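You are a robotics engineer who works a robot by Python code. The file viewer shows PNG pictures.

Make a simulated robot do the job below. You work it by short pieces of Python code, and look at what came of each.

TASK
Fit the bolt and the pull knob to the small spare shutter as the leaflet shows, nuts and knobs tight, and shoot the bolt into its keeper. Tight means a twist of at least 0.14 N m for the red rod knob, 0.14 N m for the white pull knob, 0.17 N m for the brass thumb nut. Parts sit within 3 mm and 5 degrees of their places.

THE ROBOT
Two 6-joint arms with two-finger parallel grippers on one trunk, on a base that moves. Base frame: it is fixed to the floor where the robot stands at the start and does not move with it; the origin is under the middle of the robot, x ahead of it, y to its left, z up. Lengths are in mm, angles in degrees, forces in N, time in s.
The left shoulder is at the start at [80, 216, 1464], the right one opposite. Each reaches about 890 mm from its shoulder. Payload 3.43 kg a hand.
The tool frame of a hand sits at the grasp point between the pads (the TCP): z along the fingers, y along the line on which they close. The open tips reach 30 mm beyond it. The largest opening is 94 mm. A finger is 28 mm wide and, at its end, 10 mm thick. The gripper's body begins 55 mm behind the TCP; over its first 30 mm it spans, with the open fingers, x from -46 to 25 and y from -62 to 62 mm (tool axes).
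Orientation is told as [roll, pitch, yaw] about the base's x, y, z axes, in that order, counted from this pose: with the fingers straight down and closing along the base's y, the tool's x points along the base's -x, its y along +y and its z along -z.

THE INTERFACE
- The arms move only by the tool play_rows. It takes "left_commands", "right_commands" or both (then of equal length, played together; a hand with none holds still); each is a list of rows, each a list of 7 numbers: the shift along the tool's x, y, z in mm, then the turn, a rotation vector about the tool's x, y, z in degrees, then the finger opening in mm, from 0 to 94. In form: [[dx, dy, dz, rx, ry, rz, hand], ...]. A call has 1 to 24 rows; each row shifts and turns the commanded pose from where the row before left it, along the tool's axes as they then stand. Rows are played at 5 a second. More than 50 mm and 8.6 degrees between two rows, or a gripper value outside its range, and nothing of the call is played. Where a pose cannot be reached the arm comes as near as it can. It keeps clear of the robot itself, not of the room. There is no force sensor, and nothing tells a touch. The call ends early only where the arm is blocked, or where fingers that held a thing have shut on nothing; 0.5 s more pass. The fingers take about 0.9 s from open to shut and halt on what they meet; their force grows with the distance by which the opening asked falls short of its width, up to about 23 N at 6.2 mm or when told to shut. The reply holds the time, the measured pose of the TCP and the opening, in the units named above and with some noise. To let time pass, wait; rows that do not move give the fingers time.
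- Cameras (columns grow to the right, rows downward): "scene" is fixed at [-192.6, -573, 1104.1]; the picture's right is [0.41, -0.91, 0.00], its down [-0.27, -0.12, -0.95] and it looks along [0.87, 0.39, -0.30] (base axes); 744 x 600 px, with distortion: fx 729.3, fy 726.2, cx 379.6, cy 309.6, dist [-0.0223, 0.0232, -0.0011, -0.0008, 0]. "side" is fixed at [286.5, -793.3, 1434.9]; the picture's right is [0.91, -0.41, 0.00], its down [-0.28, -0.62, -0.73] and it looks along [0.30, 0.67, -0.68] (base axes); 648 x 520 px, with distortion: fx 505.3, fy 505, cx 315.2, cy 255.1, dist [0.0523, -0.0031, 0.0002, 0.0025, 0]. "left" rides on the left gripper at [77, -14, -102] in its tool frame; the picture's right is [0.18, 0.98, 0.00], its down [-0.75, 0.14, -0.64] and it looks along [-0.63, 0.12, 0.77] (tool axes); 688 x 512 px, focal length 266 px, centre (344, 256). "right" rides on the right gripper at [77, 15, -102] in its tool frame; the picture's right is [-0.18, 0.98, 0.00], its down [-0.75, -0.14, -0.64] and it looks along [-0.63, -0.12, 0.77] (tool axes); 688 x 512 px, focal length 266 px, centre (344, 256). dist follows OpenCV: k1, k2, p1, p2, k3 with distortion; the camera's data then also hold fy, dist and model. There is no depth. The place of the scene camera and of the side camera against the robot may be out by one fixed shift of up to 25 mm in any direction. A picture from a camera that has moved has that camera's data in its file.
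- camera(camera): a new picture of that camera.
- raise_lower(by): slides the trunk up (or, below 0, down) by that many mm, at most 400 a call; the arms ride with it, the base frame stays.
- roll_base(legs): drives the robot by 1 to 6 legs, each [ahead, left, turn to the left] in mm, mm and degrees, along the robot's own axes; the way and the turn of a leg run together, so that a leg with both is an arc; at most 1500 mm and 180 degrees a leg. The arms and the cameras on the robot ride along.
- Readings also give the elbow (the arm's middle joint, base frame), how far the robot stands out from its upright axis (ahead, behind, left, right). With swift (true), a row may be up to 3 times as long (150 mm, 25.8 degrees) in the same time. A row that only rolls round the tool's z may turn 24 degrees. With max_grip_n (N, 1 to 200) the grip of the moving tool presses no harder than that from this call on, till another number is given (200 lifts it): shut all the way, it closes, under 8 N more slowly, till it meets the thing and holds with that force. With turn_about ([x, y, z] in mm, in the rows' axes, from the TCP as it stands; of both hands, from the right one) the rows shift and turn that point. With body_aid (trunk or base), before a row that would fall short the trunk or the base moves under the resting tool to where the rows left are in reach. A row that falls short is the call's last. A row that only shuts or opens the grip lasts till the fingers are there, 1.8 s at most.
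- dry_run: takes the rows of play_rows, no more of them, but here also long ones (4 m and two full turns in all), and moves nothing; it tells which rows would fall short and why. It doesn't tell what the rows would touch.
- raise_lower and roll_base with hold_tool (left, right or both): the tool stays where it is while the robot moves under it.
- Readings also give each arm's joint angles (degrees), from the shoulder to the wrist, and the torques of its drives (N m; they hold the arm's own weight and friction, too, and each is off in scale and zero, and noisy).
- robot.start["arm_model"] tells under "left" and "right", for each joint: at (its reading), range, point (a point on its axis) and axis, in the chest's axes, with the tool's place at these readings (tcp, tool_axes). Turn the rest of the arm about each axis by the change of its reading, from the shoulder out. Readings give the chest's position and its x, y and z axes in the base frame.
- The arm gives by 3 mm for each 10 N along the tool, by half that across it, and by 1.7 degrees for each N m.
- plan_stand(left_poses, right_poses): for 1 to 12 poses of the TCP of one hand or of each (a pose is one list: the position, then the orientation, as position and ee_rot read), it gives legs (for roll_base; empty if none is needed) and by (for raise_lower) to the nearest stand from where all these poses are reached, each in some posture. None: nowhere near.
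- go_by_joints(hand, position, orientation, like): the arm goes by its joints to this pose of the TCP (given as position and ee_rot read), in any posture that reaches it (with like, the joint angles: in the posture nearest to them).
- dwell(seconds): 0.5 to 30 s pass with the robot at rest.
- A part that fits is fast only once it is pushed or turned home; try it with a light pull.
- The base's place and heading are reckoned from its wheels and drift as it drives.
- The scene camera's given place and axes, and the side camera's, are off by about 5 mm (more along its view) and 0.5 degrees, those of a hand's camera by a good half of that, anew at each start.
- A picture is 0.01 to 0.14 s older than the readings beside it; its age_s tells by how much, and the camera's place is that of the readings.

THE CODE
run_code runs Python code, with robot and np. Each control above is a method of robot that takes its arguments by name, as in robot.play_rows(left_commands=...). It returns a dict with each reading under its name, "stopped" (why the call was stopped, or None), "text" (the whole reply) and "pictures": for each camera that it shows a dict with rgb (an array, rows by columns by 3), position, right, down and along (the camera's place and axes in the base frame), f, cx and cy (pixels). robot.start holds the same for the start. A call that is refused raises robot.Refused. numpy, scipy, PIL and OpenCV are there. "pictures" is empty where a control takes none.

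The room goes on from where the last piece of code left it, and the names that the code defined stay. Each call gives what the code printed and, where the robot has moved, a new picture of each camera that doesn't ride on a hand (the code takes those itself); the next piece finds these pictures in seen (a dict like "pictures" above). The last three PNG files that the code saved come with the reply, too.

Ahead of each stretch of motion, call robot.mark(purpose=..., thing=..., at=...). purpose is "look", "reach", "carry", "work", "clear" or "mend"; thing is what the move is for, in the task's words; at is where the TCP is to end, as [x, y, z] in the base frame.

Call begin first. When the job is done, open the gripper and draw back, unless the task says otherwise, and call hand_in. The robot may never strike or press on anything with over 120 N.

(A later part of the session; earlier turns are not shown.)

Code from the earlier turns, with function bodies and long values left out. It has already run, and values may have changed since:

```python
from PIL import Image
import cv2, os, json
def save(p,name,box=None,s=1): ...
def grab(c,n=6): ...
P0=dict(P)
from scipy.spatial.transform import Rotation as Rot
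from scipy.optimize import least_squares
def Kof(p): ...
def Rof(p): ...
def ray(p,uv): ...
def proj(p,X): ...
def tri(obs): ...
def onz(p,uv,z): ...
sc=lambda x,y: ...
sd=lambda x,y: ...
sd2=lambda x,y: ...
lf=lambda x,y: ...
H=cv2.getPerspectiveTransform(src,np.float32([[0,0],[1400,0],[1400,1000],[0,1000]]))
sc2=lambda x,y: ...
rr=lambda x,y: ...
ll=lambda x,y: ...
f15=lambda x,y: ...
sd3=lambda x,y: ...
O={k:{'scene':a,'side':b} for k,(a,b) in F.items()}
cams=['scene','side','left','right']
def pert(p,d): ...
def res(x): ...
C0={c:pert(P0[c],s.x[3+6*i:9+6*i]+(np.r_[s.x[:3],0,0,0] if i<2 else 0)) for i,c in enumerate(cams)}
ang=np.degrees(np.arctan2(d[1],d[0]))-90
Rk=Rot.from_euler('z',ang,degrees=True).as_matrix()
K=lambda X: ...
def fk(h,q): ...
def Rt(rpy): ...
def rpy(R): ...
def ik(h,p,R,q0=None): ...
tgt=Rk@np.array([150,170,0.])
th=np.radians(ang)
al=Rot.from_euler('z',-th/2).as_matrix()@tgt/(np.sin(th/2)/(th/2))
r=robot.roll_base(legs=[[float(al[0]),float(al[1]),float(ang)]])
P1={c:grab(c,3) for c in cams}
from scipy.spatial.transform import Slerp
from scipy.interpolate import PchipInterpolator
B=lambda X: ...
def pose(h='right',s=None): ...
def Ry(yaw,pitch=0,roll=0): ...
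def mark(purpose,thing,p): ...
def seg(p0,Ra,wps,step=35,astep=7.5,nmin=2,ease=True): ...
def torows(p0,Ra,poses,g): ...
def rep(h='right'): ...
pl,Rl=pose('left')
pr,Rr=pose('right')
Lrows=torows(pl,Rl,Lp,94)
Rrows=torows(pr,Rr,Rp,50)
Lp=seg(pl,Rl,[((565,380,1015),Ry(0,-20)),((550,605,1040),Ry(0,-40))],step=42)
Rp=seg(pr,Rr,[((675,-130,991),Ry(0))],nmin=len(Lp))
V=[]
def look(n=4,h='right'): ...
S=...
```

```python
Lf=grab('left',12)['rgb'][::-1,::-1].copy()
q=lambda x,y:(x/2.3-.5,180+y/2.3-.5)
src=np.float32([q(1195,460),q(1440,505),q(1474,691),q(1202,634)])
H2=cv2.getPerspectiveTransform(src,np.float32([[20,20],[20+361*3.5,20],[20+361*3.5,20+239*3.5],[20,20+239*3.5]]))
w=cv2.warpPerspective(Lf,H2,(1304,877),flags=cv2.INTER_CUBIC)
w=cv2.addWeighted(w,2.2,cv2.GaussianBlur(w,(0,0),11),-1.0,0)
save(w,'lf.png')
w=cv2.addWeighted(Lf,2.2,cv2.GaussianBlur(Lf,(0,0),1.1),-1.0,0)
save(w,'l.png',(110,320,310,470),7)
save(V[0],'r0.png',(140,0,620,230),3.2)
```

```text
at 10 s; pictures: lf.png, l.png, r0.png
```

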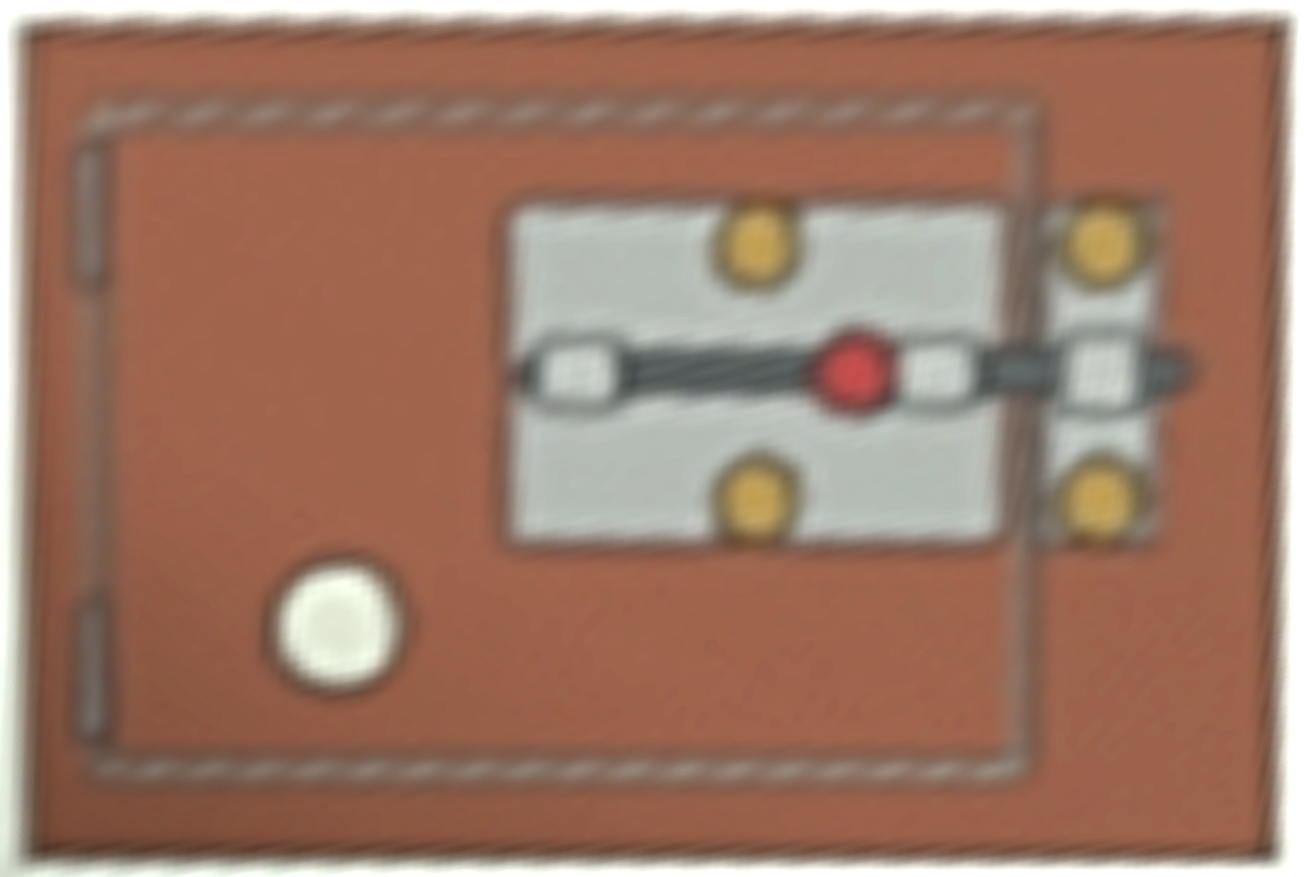

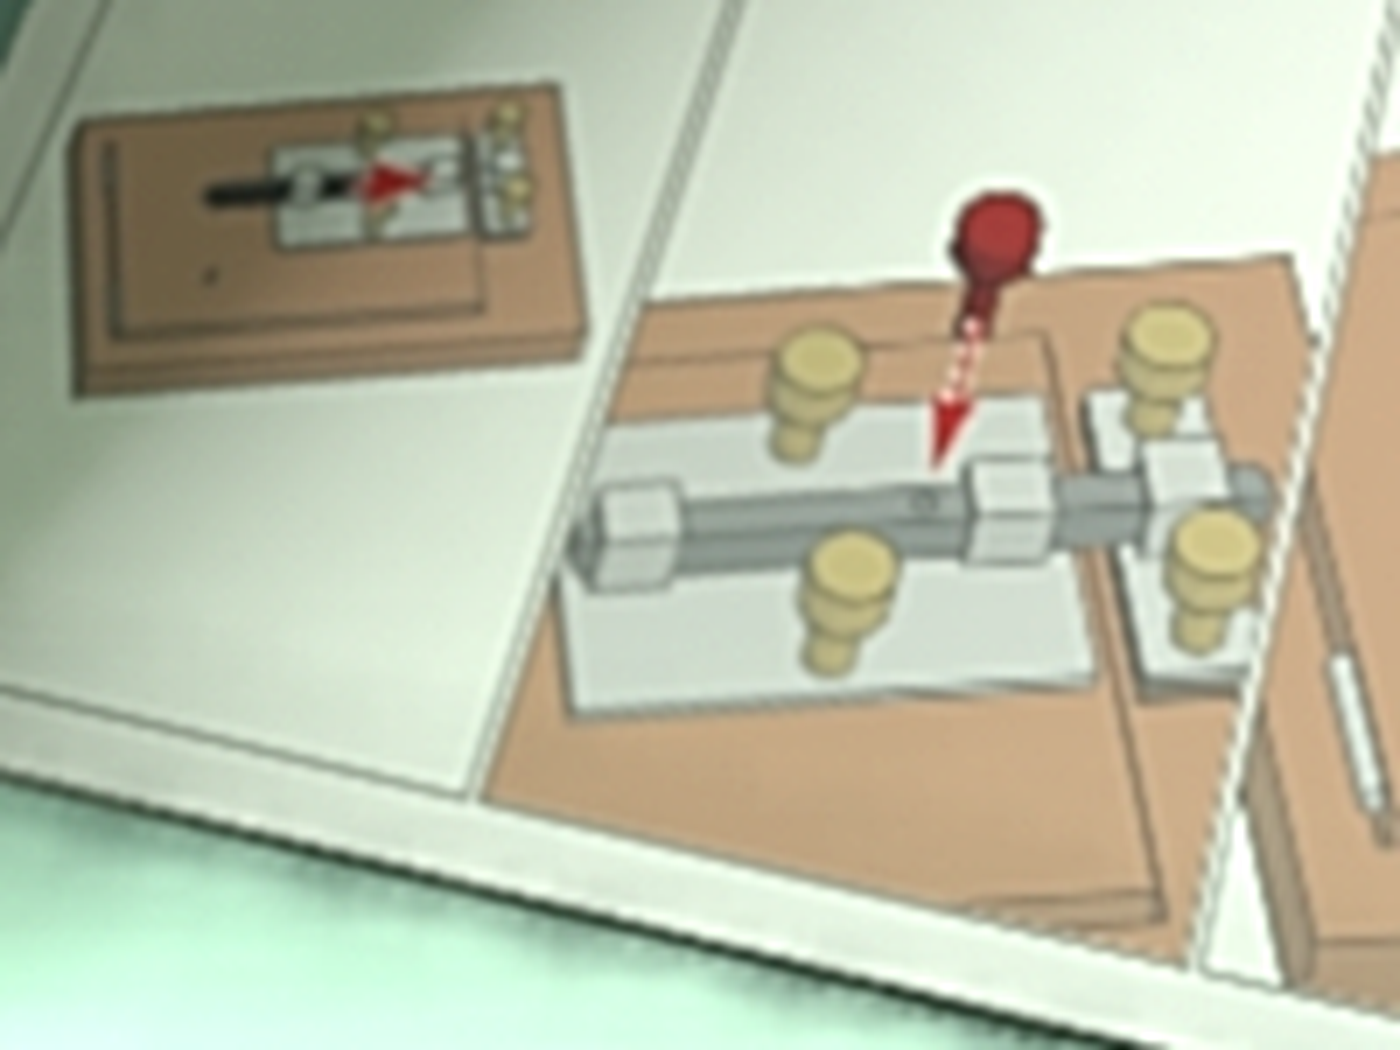

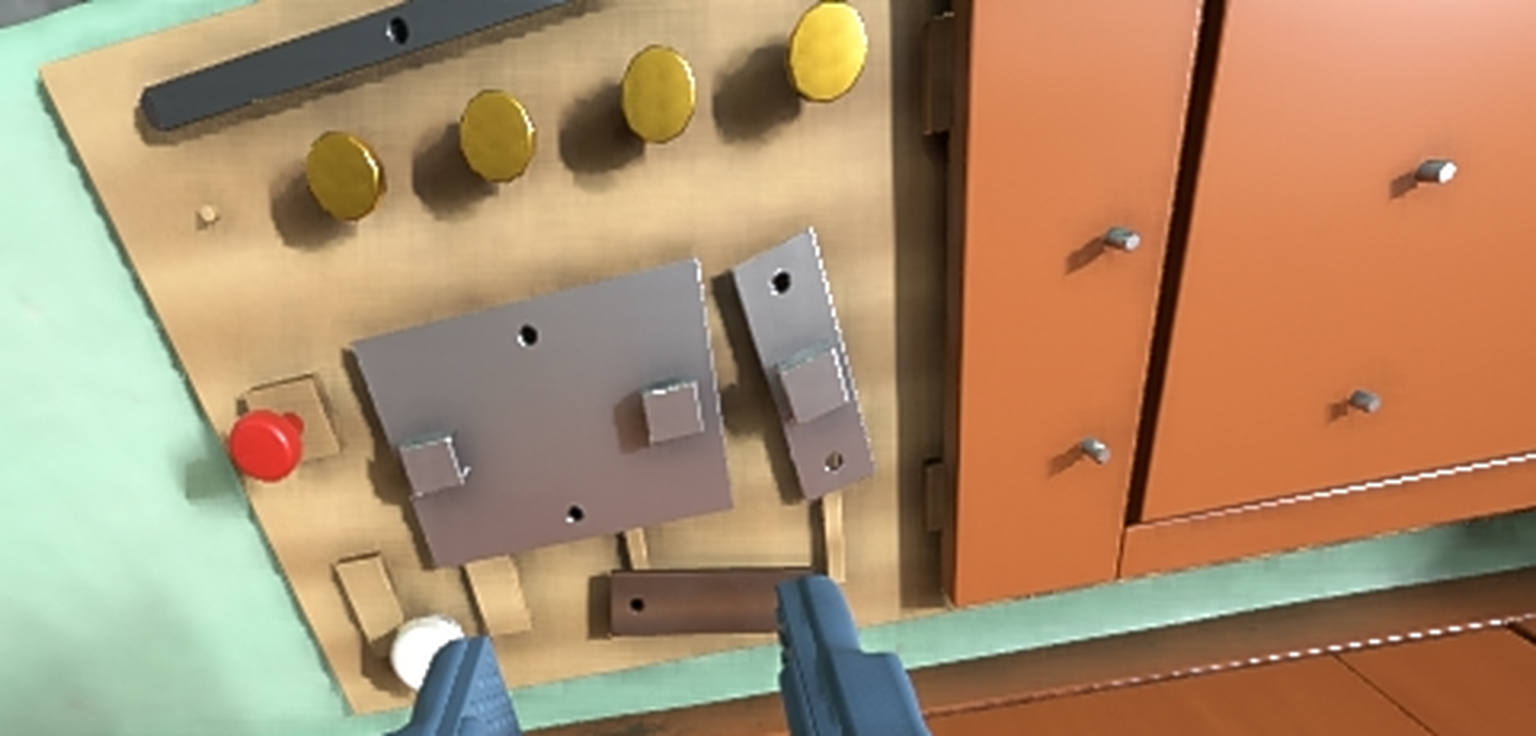

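```python
def camtool(p,ps):
    t,R=ps;c=R.T@(K(p['position'])-t);M=Rof(p)@Rk@R;return c,M
np.set_printoptions(precision=3)
for p,ps in [(P0['right'],pose('right',robot.start)),(P1['right'],(pr,Rr)),(V[0],V[0]['pose']),(V[1],V[1]['pose'])]:
    c,M=camtool(p,ps);print(c,M.ravel())
np.set_printoptions(precision=2)
def tiles(items,name,half=14,s=12,cols=4,gain=1):
    """items: (pic,uv,label)"""
    from PIL import ImageDraw
    W=2*half*s;rows=(len(items)+cols-1)//cols;im=Image.new('RGB',(W*min(cols,len(items)),W*rows))
    for i,(p,uv,lab) in enumerate(items):
        M=np.array([[1/s,0,uv[0]-half+.5/s],[0,1/s,uv[1]-half+.5/s]])
        t=cv2.warpAffine(p['rgb'],M,(W,W),flags=cv2.INTER_CUBIC|cv2.WARP_INVERSE_MAP)
        if gain!=1: t=(255*(t/255.)**(1/gain)).astype(np.uint8)
        t=Image.fromarray(t);d=ImageDraw.Draw(t);c=W//2
        d.line([c-7,c,c+7,c],fill=(0,255,0));d.line([c,c-7,c,c+7],fill=(0,255,0));d.text((3,3),lab,fill=(255,255,0));d.rectangle([0,0,W-1,W-1],outline=(0,0,0))
        im.paste(t,(W*(i%cols),W*(i//cols)))
    im.save(name)
def gam(p,g=1.6): return (255*(p['rgb']/255.)**(1/g)).astype(np.uint8)
save(gam(V[1]),'a.png',(215,165,465,315),6)
save(gam(P1['right']),'b.png',(200,160,480,310),5.5)
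save(V[1],'c.png',(170,85,470,295),5)
```

```text
[  76.038   14.281 -103.841] [-0.186  0.982  0.001 -0.756 -0.142 -0.639 -0.628 -0.12   0.769]
[  77.014   15.335 -103.573] [-0.185  0.983  0.002 -0.753 -0.141 -0.642 -0.631 -0.12   0.766]
[  76.612   15.025 -102.52 ] [-0.184  0.983 -0.003 -0.754 -0.143 -0.641 -0.631 -0.116  0.767]
[  75.076   13.857 -103.449] [-0.184  0.983 -0.001 -0.755 -0.142 -0.641 -0.63  -0.118  0.768]
at 10 s; pictures: a.png, b.png, c.png
```

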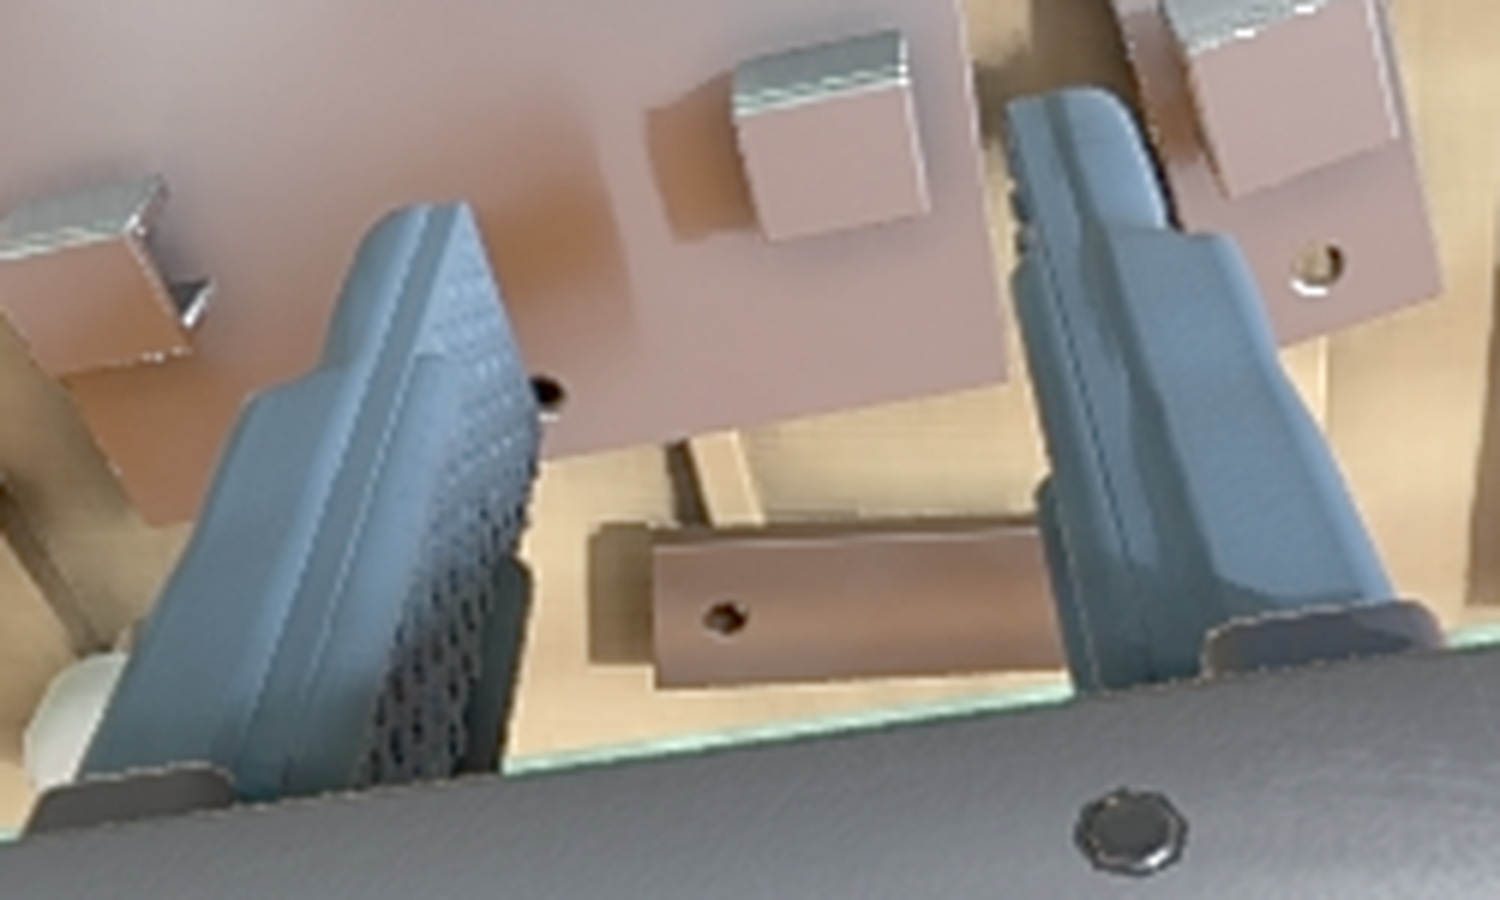

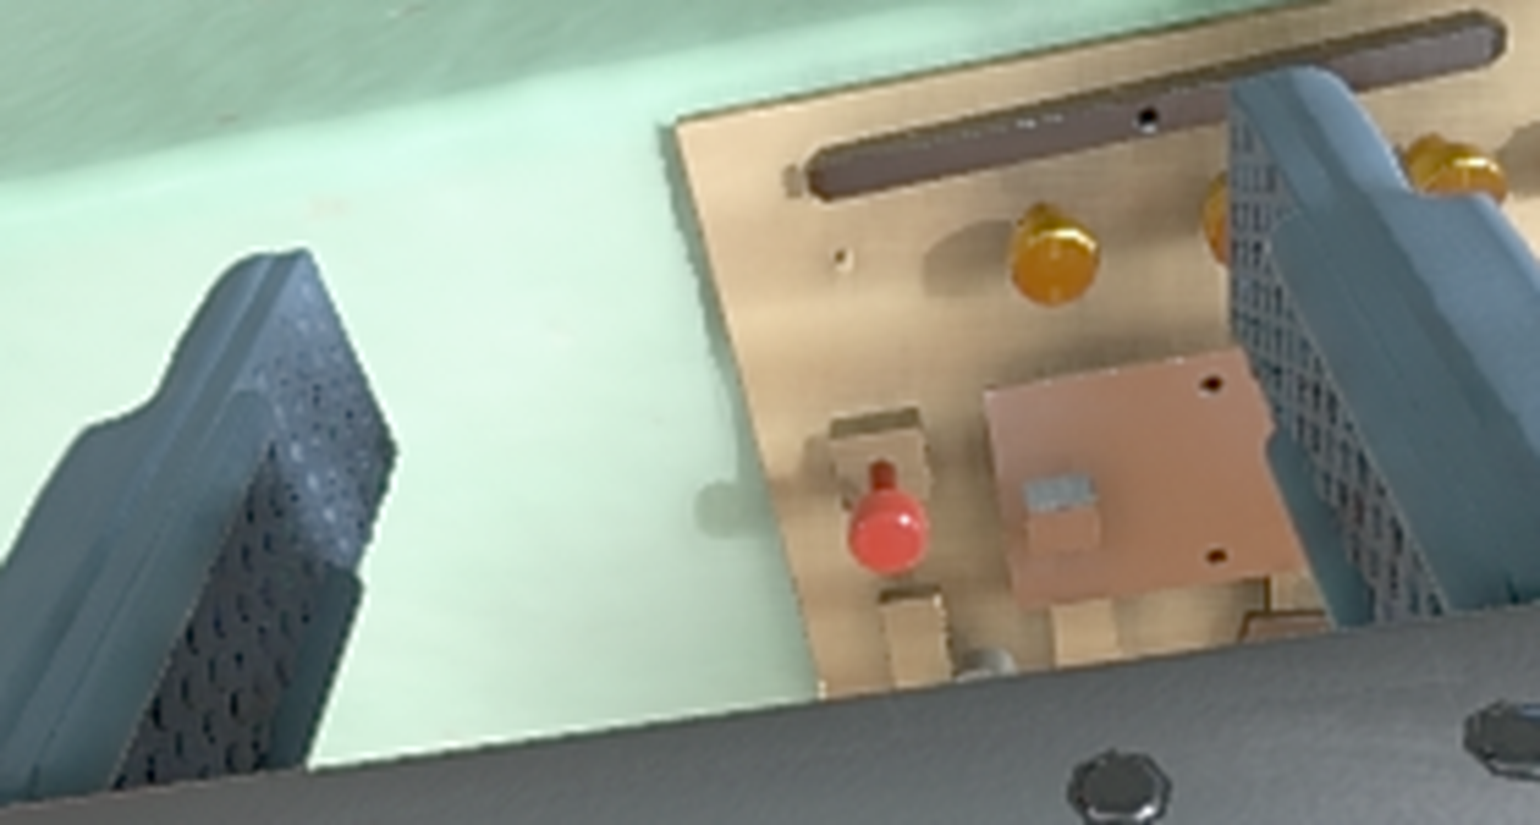

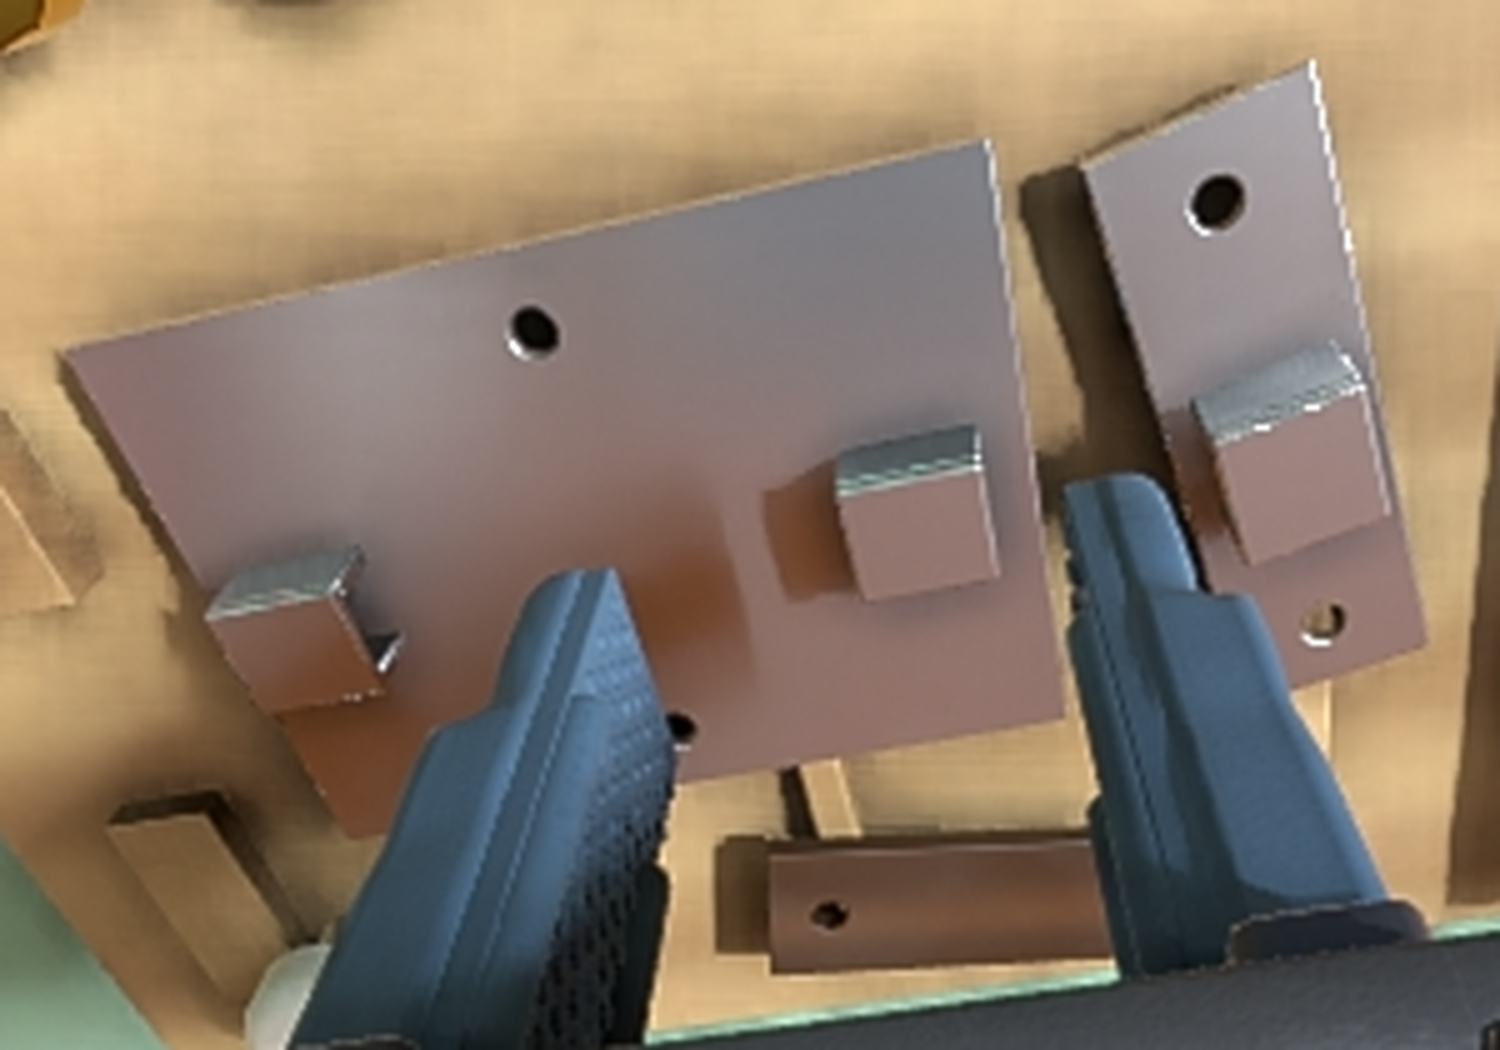

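```python
print(K(V[0]['position']),K(V[1]['position']),V[0]['along']*100,V[1]['along']*100)
def Z(x0,y0,s): return lambda x,y:(x0+x/s-.5,y0+y/s-.5)
# views are kept in the kit frame
def kitview(p):
    q=dict(p);q['position']=K(p['position'])
    for k in('right','down','along'): q[k]=K(p[k])
    return q
def mounted(q,m):
    """m: shift (3) and rotation (3, deg) in the camera's own axes"""
    R=Rof(q);q=dict(q);q['position']=q['position']+R.T@m[:3]
    R2=Rot.from_rotvec(np.radians(m[3:6])).as_matrix().T@R
    q['right'],q['down'],q['along']=R2;return q
VW={'scene':kitview(C0['scene']),'side':kitview(C0['side']),'p1':kitview(P1['right']),0:kitview(V[0]),1:kitview(V[1])}
OB={}
def add(view,z,d,sig=.3):
    for k,xy in d.items(): OB.setdefault(k,{})[view]=(np.array(z(*xy)),sig)
I=lambda x,y:(x,y)
for k in O:
    if k.startswith('lf'): continue
    for c in('scene','side'): add(c,I,{k:O[k][c]},.4)
add(1,Z(170,85,5),dict(plFR=(63,355),plFL=(990,143),plBL=(1064,717),plBR=(346,840),plate_h1=(533,333),kp_h1=(1216,204),kp_h2=(1323,622),pk_h2=(830,914),
 kpFR=(1082,166),kpFL=(1314,63),kpBL=(1427,643),gL_FR=(837,496),gL_FL=(981,467),gL_BL=(999,575),gL_BR=(865,601),gR_FR=(208,619),gR_FL=(338,592),gR_BL=(385,692),gR_BR=(263,715),
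 gK_FR=(1213,444),gK_FL=(1365,387),gK_BL=(1391,514),gK_BR=(1250,564),pk_a=(769,854),pk_b=(772,974)))
add(1,Z(0,0,2),dict(stK1=(1260,217),stK2=(1166,429),n4=(313,139),n3=(494,91)),.5)
add(0,Z(140,0,3.2),dict(plFR=(351,344),plFL=(698,260),plBL=(733,508),plBR=(435,568),plate_h1=(527,336),plate_h2=(574,514),kp_h1=(781,282),kp_h2=(834,461),pk_h2=(637,604),
 kpFR=(733,270),kpFL=(813,229),kpBL=(875,475),stK1=(1128,240),stK2=(1100,453),stP1=(1443,171),stP2=(1369,402),n4=(343,177),n3=(496,136),n2=(659,94),n1=(828,51),rod_h=(398,30),boardFR=(40,70),pk_a=(612,574),pk_b=(612,635),shBR=(958,606)))
add(0,Z(140,0,3.2),dict(gL_FR=(643,396),gL_FL=(698,386),gL_BL=(704,434),gL_BR=(651,444),gR_FR=(400,449),gR_FL=(451,439),gR_BL=(464,485),gR_BR=(415,495),gK_FR=(780,377),gK_FL=(836,354),gK_BL=(849,404),gK_BR=(795,425)),.5)
add('p1',Z(200,160,5.5),dict(boardFR=(676,127),rod_h=(1147,119),plate_h1=(1212,384),plate_h2=(1216,556),plFR=(985,395),n4=(1054,272),red=(889,541)),.4)
# finger tip corners: (gap, y sign, x sign, pixel)
za,zb=Z(215,165,6),Z(200,160,5.5)
FT=[(49.8,-1,1,za(467,202)),(49.8,1,1,za(1008,102)),(49.8,-1,-1,za(541,412)),(93.8,-1,1,zb(306,248)),(93.8,1,1,zb(1228,82)),(93.8,-1,-1,zb(398,452))]
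def meantool():
    cs=[camtool(v,v['pose']) for v in V]+[camtool(P0['right'],pose('right',robot.start)),camtool(P1['right'],(pr,Rr))]
    c=np.mean([a for a,b in cs],0);M=Rot.from_matrix([b for a,b in cs]).mean().as_matrix()
    return dict(position=c,right=M[0],down=M[1],along=M[2],f=266.4,cx=344.,cy=256.)
LEVEL=[['plFR','plFL','plBL','plBR','plate_h1','plate_h2'],['n1','n2','n3','n4'],['stK1','stK2','stP1','stP2'],['shFR','shFL','shBL','shBR'],['boardFR','boardBR','boardFL']]
def ba(sp=.3,sr=.06,verbose=True):
    global X,MT,CV,TC,tipw
    nm=[k for k in OB if len(OB[k])>1];vs=list(VW);T0=meantool()
    X0=np.array([tri([(VW[v],o[0]) for v,o in OB[k].items()])[0] for k in nm])
    ix={v:[j for j,k in enumerate(nm) if v in OB[k]] for v in vs}
    uv={v:np.array([OB[nm[j]][v][0] for j in ix[v]]) for v in vs};sg={v:np.array([[OB[nm[j]][v][1]] for j in ix[v]]) for v in vs}
    n0=7+6*len(vs)
    def views(x):
        d=x[7:n0].reshape(-1,6)
        return {v:(pert(VW[v],d[i]) if v in('scene','side') else pert(mounted(VW[v],x[:6]),d[i])) for i,v in enumerate(vs)}
    def f(x):
        d=x[7:n0].reshape(-1,6);Xx=x[n0:].reshape(-1,3);r=[x[:6]/np.array([2,2,3,.3,.3,.3])];cv=views(x)
        for i,v in enumerate(vs):
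            r.append(d[i]/(np.array([6,6,6,.5,.5,.5]) if v in('scene','side') else np.array([sp]*3+[sr]*3)))
            if ix[v]: r.append(((proj(cv[v],Xx[ix[v]])-uv[v])/sg[v]).ravel())
        t=mounted(T0,x[:6])
        r.append(((proj(t,[[xs*x[6],ys*g/2,30] for g,ys,xs,_ in FT])-np.array([a[3] for a in FT]))/.6).ravel())
        for L in LEVEL:
            z=Xx[[nm.index(k) for k in L if k in nm],2];r.append((z-z.mean())/.25)
        return np.concatenate(r)
    s=least_squares(f,np.r_[np.zeros(6),12,np.zeros(6*len(vs)),X0.ravel()],loss='soft_l1',x_scale='jac')
    X=dict(zip(nm,s.x[n0:].reshape(-1,3)));MT=s.x[:6];CV=views(s.x);TC=mounted(T0,MT);tipw=s.x[6]
    print('cost',s.cost,len(s.fun)-len(s.x),'mount',MT,'tipw',tipw,'cam in tool',TC['position'])
    for i,v in enumerate(vs): print(v,s.x[7+6*i:13+6*i],np.sqrt(np.mean((proj(CV[v],np.array([X[nm[j]] for j in ix[v]]))-uv[v])**2)).round(2) if ix[v] else '')
    print('tips',(proj(TC,[[xs*tipw,ys*g/2,30] for g,ys,xs,_ in FT])-np.array([a[3] for a in FT])).ravel())
    if verbose:
        for k in nm: print(k,X[k])
ba()
```

```text
[ 599.14 -115.04 1094.1 ] [ 599.48 -117.39  915.5 ] [ 53.44 -35.3  -76.81] [ 53.4  -35.5  -76.73]
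cost 57.759174801991705 150 mount [ 2.16  1.15 -1.43  0.24 -0.24  0.3 ] tipw 12.75768479735524 cam in tool [  75.82   16.75 -105.19]
scene [ 7.05  7.15 -0.94  0.12 -0.11  0.03] 0.28
side [ 5.51  8.66  0.32 -0.1   0.02  0.26] 0.29
p1 [ 0.14  0.02  0.04  0.   -0.06  0.  ] 0.33
0 [-0.27 -1.12  0.42 -0.14  0.05 -0.01] 0.21
1 [ 0.05  0.41 -0.81  0.08  0.01 -0.01] 0.15
tips [ 0.02 -0.15 -1.05  0.28  0.61  1.68  0.13  0.18  0.5  -0.24 -0.34 -1.31]
boardFR [ 546.14 -321.41  704.19]
boardBR [ 813.22 -320.76  704.2 ]
plate_h1 [ 654.64 -176.75  716.32]
plate_h2 [ 726.11 -175.99  716.43]
pk_h1 [787.9  -87.47 712.58]
pk_h2 [ 771.99 -157.13  720.12]
kp_h1 [655.79 -77.52 716.79]
kp_h2 [725.12 -61.93 717.72]
rod_h [ 561.51 -193.04  717.01]
red [ 666.64 -281.78  754.83]
white [ 774.08 -259.45  736.79]
n1 [593.8  -58.2  733.34]
n2 [ 593.77 -112.73  733.25]
n3 [ 593.79 -167.59  733.33]
n4 [ 594.21 -222.33  733.35]
stK1 [661.62  37.28 746.66]
stK2 [732.14  37.01 746.66]
plFR [ 644.22 -246.37  716.3 ]
plFL [ 642.53 -107.2   716.17]
shBR [796.69 -11.35 729.22]
stP1 [661.47 134.73 746.61]
stP2 [732.25 134.24 746.65]
stW [625.78 255.36 743.31]
shFR [558.98 -13.13 729.24]
shFL [558.37 341.72 729.25]
shBL [795.41 344.89 729.25]
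leafFR [586.8   60.15 736.32]
leafBR [768.43  62.01 735.04]
boardFL [543.25 351.68 704.17]
plBL [ 736.96 -106.7   716.3 ]
plBR [ 738.7  -245.83  716.32]
kpFR [649.4  -94.52 709.1 ]
kpFL [641.8  -63.72 713.49]
kpBL [735.41 -43.17 713.68]
gL_FR [ 680.98 -136.14  732.37]
gL_FL [ 682.62 -114.79  727.72]
gL_BL [ 701.01 -114.53  727.06]
gL_BR [ 700.01 -135.83  729.81]
gR_FR [ 681.56 -236.14  733.73]
gR_FL [ 682.01 -215.34  731.65]
gR_BL [ 700.76 -216.18  731.07]
gR_BR [ 700.71 -237.53  731.79]
gK_FR [685.52 -81.13 727.92]
gK_FL [681.89 -59.15 726.24]
gK_BL [699.44 -56.32 732.14]
gK_BR [702.45 -77.43 734.44]
pk_a [ 755.55 -165.62  719.19]
pk_b [ 784.65 -172.04  721.66]
at 10 s; pictures: none, as the robot has not moved
```

```python
def toolview(t,R,T):
    q=dict(T);q['position']=t+R@T['position']
    for k in('right','down','along'): q[k]=R@T[k]
    return q
def tooloff(q,T):
    R=Rof(q).T@Rof(T);return q['position']-R@T['position'],R
def prior(v):
    T0=meantool();a=v['pose'];b=tooloff(kitview(v),T0)
    q=toolview((a[0]+b[0])/2,Rot.from_matrix([a[1],b[1]]).mean().as_matrix(),T0);q['rgb']=v['rgb'];return q
P1['right']['pose']=(pr,Rr)
VW['p1']=prior(P1['right']);VW[0]=prior(V[0]);VW[1]=prior(V[1])
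LEVEL=[['plFR','plFL','plBL','plBR','plate_h1','plate_h2'],['kp_h1','kp_h2','kpFR','kpFL','kpBL'],['n1','n2','n3','n4'],['stK1','stK2','stP1','stP2'],['shFR','shFL','shBL','shBR'],['boardFR','boardBR','boardFL'],
 [a+b for a in('gL_','gR_','gK_') for b in('FR','FL','BL','BR')],['leafFR','leafBR']]
DIST=[('plate_h1','plate_h2',72),('kp_h1','kp_h2',72),('pk_h1','pk_h2',72),('stK1','stK2',72),('stP1','stP2',72)]
for k in('stK1','stK2','stP1','stP2','stW'):
    for c in('scene','side'): OB[k][c]=(OB[k][c][0],.6)
def ba(sp=.5,sr=.08,verbose=True):
    global X,MT,CV,TC,tipw
    nm=[k for k in OB if len(OB[k])>1];vs=list(VW);T0=meantool()
    for v in vs:
        if isinstance(v,int): VW[v]=prior(V[v])
    X0=np.array([X[k] if k in X else tri([(CV.get(v,mounted(VW[v],MT)),o[0]) for v,o in OB[k].items()])[0] for k in nm])
    ix={v:[j for j,k in enumerate(nm) if v in OB[k]] for v in vs}
    uv={v:np.array([OB[nm[j]][v][0] for j in ix[v]]) for v in vs};sg={v:np.array([[OB[nm[j]][v][1]] for j in ix[v]]) for v in vs}
    n0=7+6*len(vs)
    def views(x):
        d=x[7:n0].reshape(-1,6)
        return {v:(pert(VW[v],d[i]) if v in('scene','side') else pert(mounted(VW[v],x[:6]),d[i])) for i,v in enumerate(vs)}
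    def f(x):
        d=x[7:n0].reshape(-1,6);Xx=x[n0:].reshape(-1,3);r=[x[:6]/np.array([2,2,3,.3,.3,.3])];cv=views(x)
        for i,v in enumerate(vs):
            r.append(d[i]/(np.array([8,8,8,.5,.5,.5]) if v in('scene','side') else np.array([sp]*3+[sr]*3)))
            if ix[v]: r.append(((proj(cv[v],Xx[ix[v]])-uv[v])/sg[v]).ravel())
        t=mounted(T0,x[:6])
        r.append(((proj(t,[[xs*x[6],ys*g/2,30] for g,ys,xs,_ in FT])-np.array([a[3] for a in FT]))/.6).ravel())
        for L in LEVEL:
            z=Xx[[nm.index(k) for k in L if k in nm],2];r.append((z-z.mean())/.2)
        r.append([(np.linalg.norm(Xx[nm.index(a)]-Xx[nm.index(b)])-dd)/.2 for a,b,dd in DIST])
        r.append((cv[0]['position']-cv[1]['position']-[0,0,180])/.25);r.append(np.degrees(Rot.from_matrix(Rof(cv[0])@Rof(cv[1]).T).as_rotvec())/.04)
        return np.concatenate(r)
    s=least_squares(f,np.r_[MT,12.7,np.zeros(6*len(vs)),X0.ravel()],loss='soft_l1',x_scale='jac',f_scale=1.5)
    X=dict(zip(nm,s.x[n0:].reshape(-1,3)));MT=s.x[:6];CV=views(s.x);TC=mounted(T0,MT);tipw=s.x[6]
    print('cost',s.cost,len(s.fun)-len(s.x),'mount',MT,'tipw',tipw,'cam in tool',TC['position'])
    for i,v in enumerate(vs): print(v,s.x[7+6*i:13+6*i],np.sqrt(np.mean((proj(CV[v],np.array([X[nm[j]] for j in ix[v]]))-uv[v])**2)).round(2) if ix[v] else '',*( (tooloff(CV[v],TC)[0],rpy(tooloff(CV[v],TC)[1])) if isinstance(v,int) else ()))
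    print('tips',(proj(TC,[[xs*tipw,ys*g/2,30] for g,ys,xs,_ in FT])-np.array([a[3] for a in FT])).ravel())
    if verbose: print('; '.join(f'{k} {X[k]}' for k in nm))
ba()
```

```text
cost 70.95207761662387 180 mount [ 1.79  1.85 -1.23  0.49 -0.13  0.36] tipw 12.683008378630111 cam in tool [  75.23   16.26 -105.48]
scene [ 4.26  5.39 -0.27  0.16 -0.07  0.06] 0.27
side [4.3  6.15 0.83 0.03 0.02 0.2 ] 0.28
p1 [ 0.18 -0.1   0.1  -0.03 -0.06 -0.01] 0.3
0 [-0.44 -0.79  0.48 -0.03  0.02 -0.  ] 0.32 [ 674.94 -130.87  991.56] [-0.14  0.09  0.03]
1 [ 0.17  1.04 -0.69  0.06  0.07 -0.01] 0.24 [ 675.16 -130.8   811.35] [-0.13  0.07  0.02]
tips [ 0.09 -0.12 -0.96  0.24  0.57  1.62  0.14  0.25  0.55 -0.31 -0.46 -1.32]
boardFR [ 545.12 -321.33  702.88]; boardBR [ 813.11 -320.78  702.88]; plate_h1 [ 654.07 -176.08  715.09]; plate_h2 [ 725.98 -175.24  715.09]; pk_h1 [787.87 -86.46 711.43]; pk_h2 [ 771.89 -156.3   718.8 ]; kp_h1 [655.28 -76.31 715.7 ]; kp_h2 [725.46 -60.41 715.75]; rod_h [ 560.56 -192.47  715.99]; red [ 666.11 -281.57  753.7 ]; white [ 773.93 -259.21  735.62]; n1 [593.   -57.01 732.33]; n2 [ 592.98 -111.84  732.27]; n3 [ 593.   -166.95  732.33]; n4 [ 593.4  -221.94  732.35]; stK1 [661.06  39.09 745.62]; stK2 [732.8   39.13 745.43]; plFR [ 643.61 -246.01  715.04]; plFL [ 641.99 -106.14  714.95]; shBR [796.83  -9.91 727.96]; stP1 [660.92 137.16 745.53]; stP2 [732.8  136.88 745.47]; stW [625.68 259.14 742.1 ]; shFR [558.31 -11.26 727.98]; shFL [557.99 346.3  727.97]; shBL [796.32 349.29 727.97]; leafFR [586.64  63.06 734.52]; leafBR [768.26  63.57 734.45]; boardFL [542.73 356.22 702.86]; plBL [ 736.77 -105.65  715.05]; plBR [ 738.31 -245.24  715.06]; kpFR [647.24 -94.09 715.68]; kpFL [640.65 -63.14 715.69]; kpBL [733.42 -42.81 715.67]; gL_FR [ 681.01 -135.36  730.45]; gL_FL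 [ 680.77 -113.8   730.43]; gL_BL [ 698.54 -113.56  730.42]; gL_BR [ 698.9  -134.78  730.44]; gR_FR [ 682.06 -237.    730.46]; gR_FL [ 681.67 -214.86  730.45]; gR_BL [ 700.17 -215.37  730.44]; gR_BR [ 700.45 -237.15  730.45]; gK_FR [683.73 -80.58 730.43]; gK_FL [679.48 -59.3  730.42]; gK_BL [699.58 -54.83 730.45]; gK_BR [703.79 -75.68 730.46]; pk_a [ 755.17 -164.77  718.15]; pk_b [ 784.38 -171.22  720.45]
at 10 s; pictures: none, as the robot has not moved
```

```python
CMD=[np.array([675.1,-130.8,811.3]),Rt([-.13,.05,.02])];G=50
LOG=[]
def play(poses,g=None,**kw):
    global S,CMD,G
    if g is None: g=G
    gs=list(g) if hasattr(g,'__len__') else [g]*len(poses)
    for i in range(0,len(poses),24):
        S=robot.play_rows(right_commands=torows(CMD[0],CMD[1],poses[i:i+24],gs[i:i+24]),**kw)
        j=min(i+24,len(poses))-1
        CMD=[np.array(poses[j][0],float),poses[j][1]];G=gs[j]
        if S['stopped']: break
    p,R=pose();dr=np.degrees(Rot.from_matrix(R@CMD[1].T).as_rotvec())
    LOG.append((CMD[0].copy(),CMD[1].copy(),{k:v for k,v in S.items() if k not in('pictures','text')}))
    print(f"t {S['time_s']} cmd {CMD[0]} yaw {rpy(CMD[1])[2]:.1f} err {p-CMD[0]} rot {dr} gap {S['right_finger_gap']} q7 {S['right_joint angles'][6]} tq {S['right_joint torques']} cz {S['chest position'][2]}")
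    if S['stopped']:
        print(S['text']);raise RuntimeError('stopped: '+str(S['stopped']))
def go(wps,g=None,step=35,astep=7.5,nmin=2,**kw): play(seg(CMD[0],CMD[1],wps,step,astep,nmin),g,**kw)
def grip(g,**kw): play([(CMD[0],CMD[1])],g,**kw)
mark('reach','bolt plate',(691.1,-226.1,746.5))
go([((689,-218,795),Ry(.65)),((691.1,-226.1,768),Ry(.65),1.3)],g=36)
v=look();save(v,'r.png',(120,0,660,320),2.8)
```

```text
t 11.6 cmd [ 691.1 -226.1  768. ] yaw 0.7 err [ 1.4  -2.86  1.  ] rot [ 0.1   0.1  -0.04] gap 36.0 q7 -22.2 tq [0.24, 16.36, 0.35, 10.07, -0.12, 0.03, 0.03] cz 1283.9
at 12 s; pictures: scene, side, r.png
```

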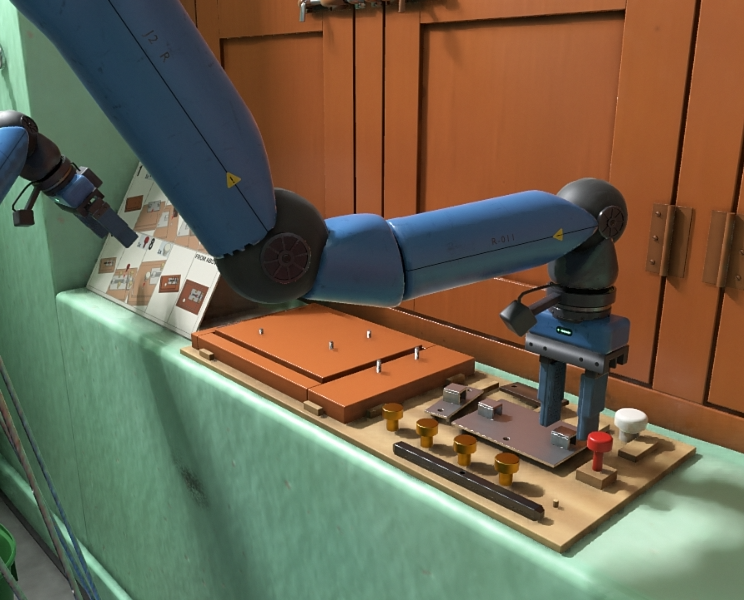

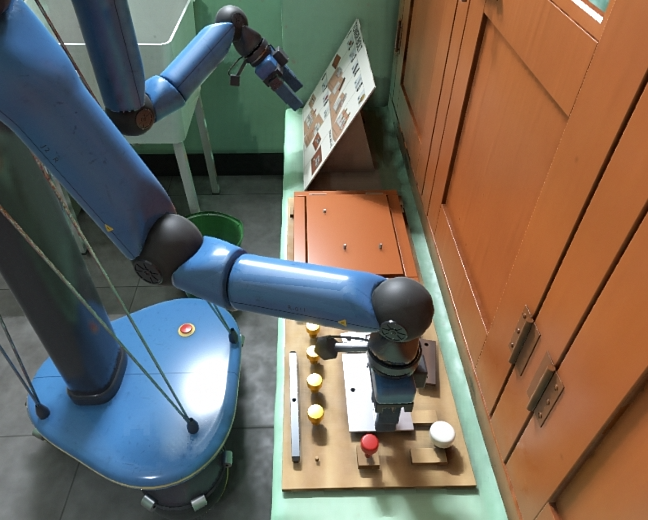

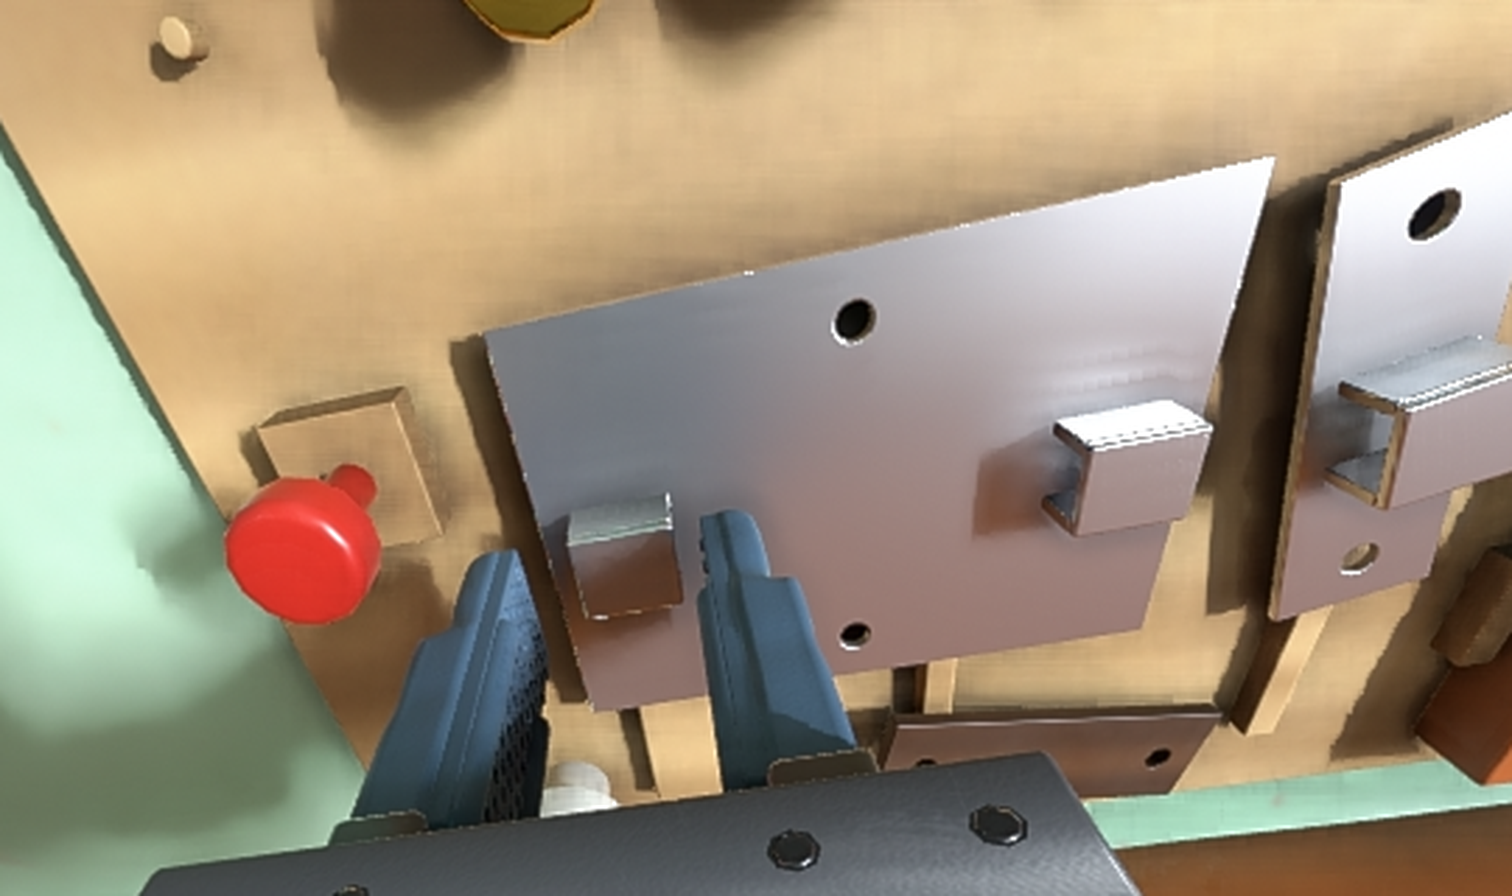

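```python
def settle(t=.5):
    global S
    S=robot.dwell(seconds=t);p,R=pose()
    print(f"t {S['time_s']} err {p-CMD[0]} rot {np.degrees(Rot.from_matrix(R@CMD[1].T).as_rotvec())} gap {S['right_finger_gap']} q {S['right_joint angles']} tq {S['right_joint torques']}")
print(S['right_joint angles'],tooloff(kitview(v),meantool())[0]-CMD[0]);settle()
z=Z(120,0,2.8);VW[2]=prior(V[2])
add(2,z,dict(plFR=(485,334),plFL=(1274,158),plBL=(1142,628),plBR=(591,712),plate_h1=(854,322),plate_h2=(855,636),kp_h1=(1435,214),kp_h2=(1359,558),pk_h1=(1158,756),kpFR=(1338,185),
 gL_FR=(1086,448),gL_FL=(1212,424),gL_BL=(1185,519),gL_BR=(1075,537),gR_FR=(568,545),gR_FL=(671,526),gR_BL=(682,603),gR_BR=(588,619),gK_FR=(1404,409),gK_BR=(1388,508),pk_a=(898,724)),.35)
FT+= [(36,-1,1,z(516,549)),(36,1,1,z(700,517))]
ba()
```

```text
[21.8, 23.4, 0.0, 74.5, 0.0, -98.0, -22.2] [ 0.03 -2.68 -0.99]
t 12.1 err [ 1.38 -2.54  1.3 ] rot [ 0.    0.   -0.04] gap 36.0 q [21.7, 23.3, 0.0, 74.7, -0.1, -98.0, -22.1] tq [0.2, 16.28, 0.35, 9.92, -0.02, -0.01, 0.02]
cost 104.6326063185328 226 mount [ 2.06  2.18 -1.05  0.45 -0.22  0.26] tipw 12.731780854507553 cam in tool [  75.22   16.54 -105.01]
scene [ 5.16  5.06  0.86  0.1  -0.03  0.06] 0.3
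side [ 6.49  6.55  2.1  -0.07  0.12  0.25] 0.29
p1 [ 0.24 -0.11  0.16 -0.03 -0.08 -0.01] 0.3
0 [-0.34 -1.06  0.74  0.01  0.01  0.01] 0.36 [ 675.24 -131.08  992.08] [-0.09  0.09  0.04]
1 [ 0.33  0.54 -0.35  0.07  0.04 -0.  ] 0.32 [ 675.53 -131.29  811.97] [-0.1   0.06  0.02]
2 [-0.28  0.26 -0.43 -0.06  0.06 -0.02] 0.3 [ 691.42 -228.74  767.51] [-0.01  0.1   0.61]
tips [ 0.03 -0.21 -0.76  0.25  0.58  1.74  0.02  0.11  0.92 -0.26 -0.49 -1.27  0.52  0.22 -0.59 -0.06]
boardFR [ 545.88 -322.11  703.26]; boardBR [ 813.86 -321.48  703.23]; plate_h1 [ 654.84 -176.77  715.46]; plate_h2 [ 726.78 -175.93  715.49]; pk_h1 [788.53 -87.26 711.04]; pk_h2 [ 772.6  -157.01  719.02]; kp_h1 [655.97 -76.84 715.5 ]; kp_h2 [726.25 -61.11 715.4 ]; rod_h [ 561.26 -193.22  716.31]; red [ 666.98 -282.15  753.96]; white [ 774.75 -259.83  735.82]; n1 [593.6  -57.82 732.61]; n2 [ 593.62 -112.6   732.55]; n3 [ 593.64 -167.68  732.61]; n4 [ 594.07 -222.68  732.66]; stK1 [661.55  38.31 745.63]; stK2 [733.28  38.44 745.43]; plFR [ 644.33 -246.53  715.45]; plFL [ 642.52 -106.99  715.22]; shBR [797.41 -10.6  727.98]; stP1 [661.34 136.2  745.53]; stP2 [733.21 136.01 745.47]; stW [626.01 257.94 742.06]; shFR [558.96 -11.94 728.01]; shFL [558.23 344.81 727.99]; shBL [796.22 347.54 727.98]; leafFR [587.17  62.2  734.58]; leafBR [768.65  62.59 734.51]; boardFL [542.77 354.21 703.2 ]; plBL [ 737.27 -106.18  715.5 ]; plBR [ 739.04 -245.98  715.45]; kpFR [648.33 -94.92 715.23]; kpFL [641.29 -63.78 715.36]; kpBL [734.23 -43.37 715.35]; gL_FR [ 681.46 -136.35  730.56]; gL_FL [ 680.99 -114.49  730.69]; gL_BL [ 699.54 -114.29  730.69]; gL_BR [ 699.66 -135.42  730.74]; gR_FR [ 682.86 -237.96  730.71]; gR_FL [ 682.57 -216.14  730.6 ]; gR_BL [ 700.91 -216.48  730.63]; gR_BR [ 701.11 -237.85  730.74]; gK_FR [684.02 -81.11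 730.86]; gK_FL [679.95 -60.03 730.7 ]; gK_BL [700.03 -55.54 730.73]; gK_BR [704.12 -75.97 731.06]; pk_a [ 755.28 -165.22  719.06]; pk_b [ 785.01 -171.86  720.91]
at 12 s; pictures: scene, side
```

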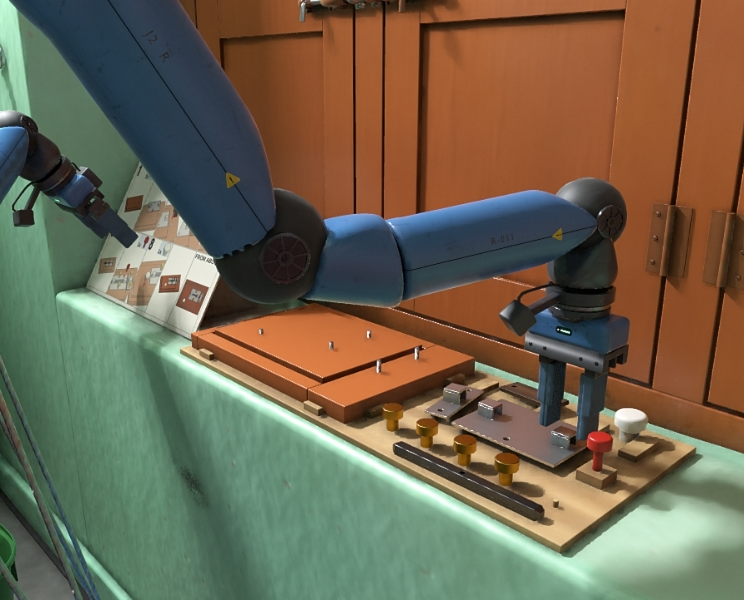

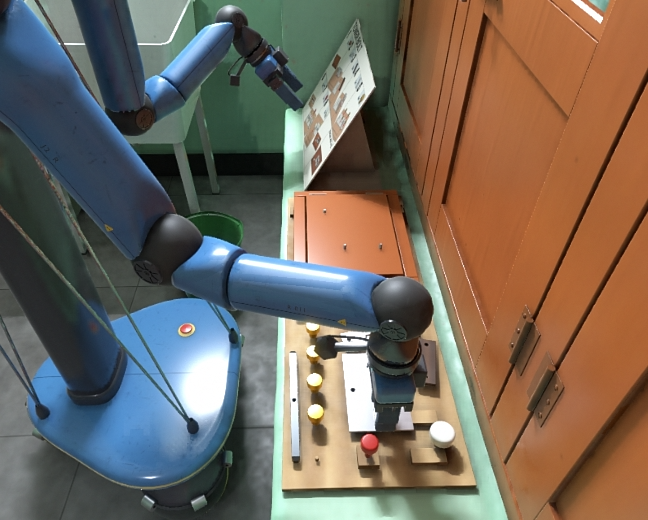

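```python
CMD[0]=np.array([691.4,-228.6,767.6])
go([((691.85,-227.1,746.8),Ry(.65))],step=10)
v=look();grip(0);v=look()
save(V[3],'r0.png',(120,0,688,320),2.7);save(v,'r.png',(120,0,688,320),2.7)
```

```text
t 13.3 cmd [ 691.85 -227.1   746.8 ] yaw 0.7 err [0.68 0.65 3.3 ] rot [ 0.1   0.   -0.04] gap 36.0 q7 -22.0 tq [0.45, 15.45, 0.34, 7.67, 0.14, 0.27, -0.03] cz 1283.7
t 14.3 cmd [ 691.85 -227.1   746.8 ] yaw 0.7 err [1.01 0.9  3.3 ] rot [ 0.1   0.   -0.04] gap 21.9 q7 -22.0 tq [0.36, 14.5, 0.29, 8.37, -0.02, 0.24, 0.03] cz 1283.6
at 14 s; pictures: scene, side, r0.png, r.png
```

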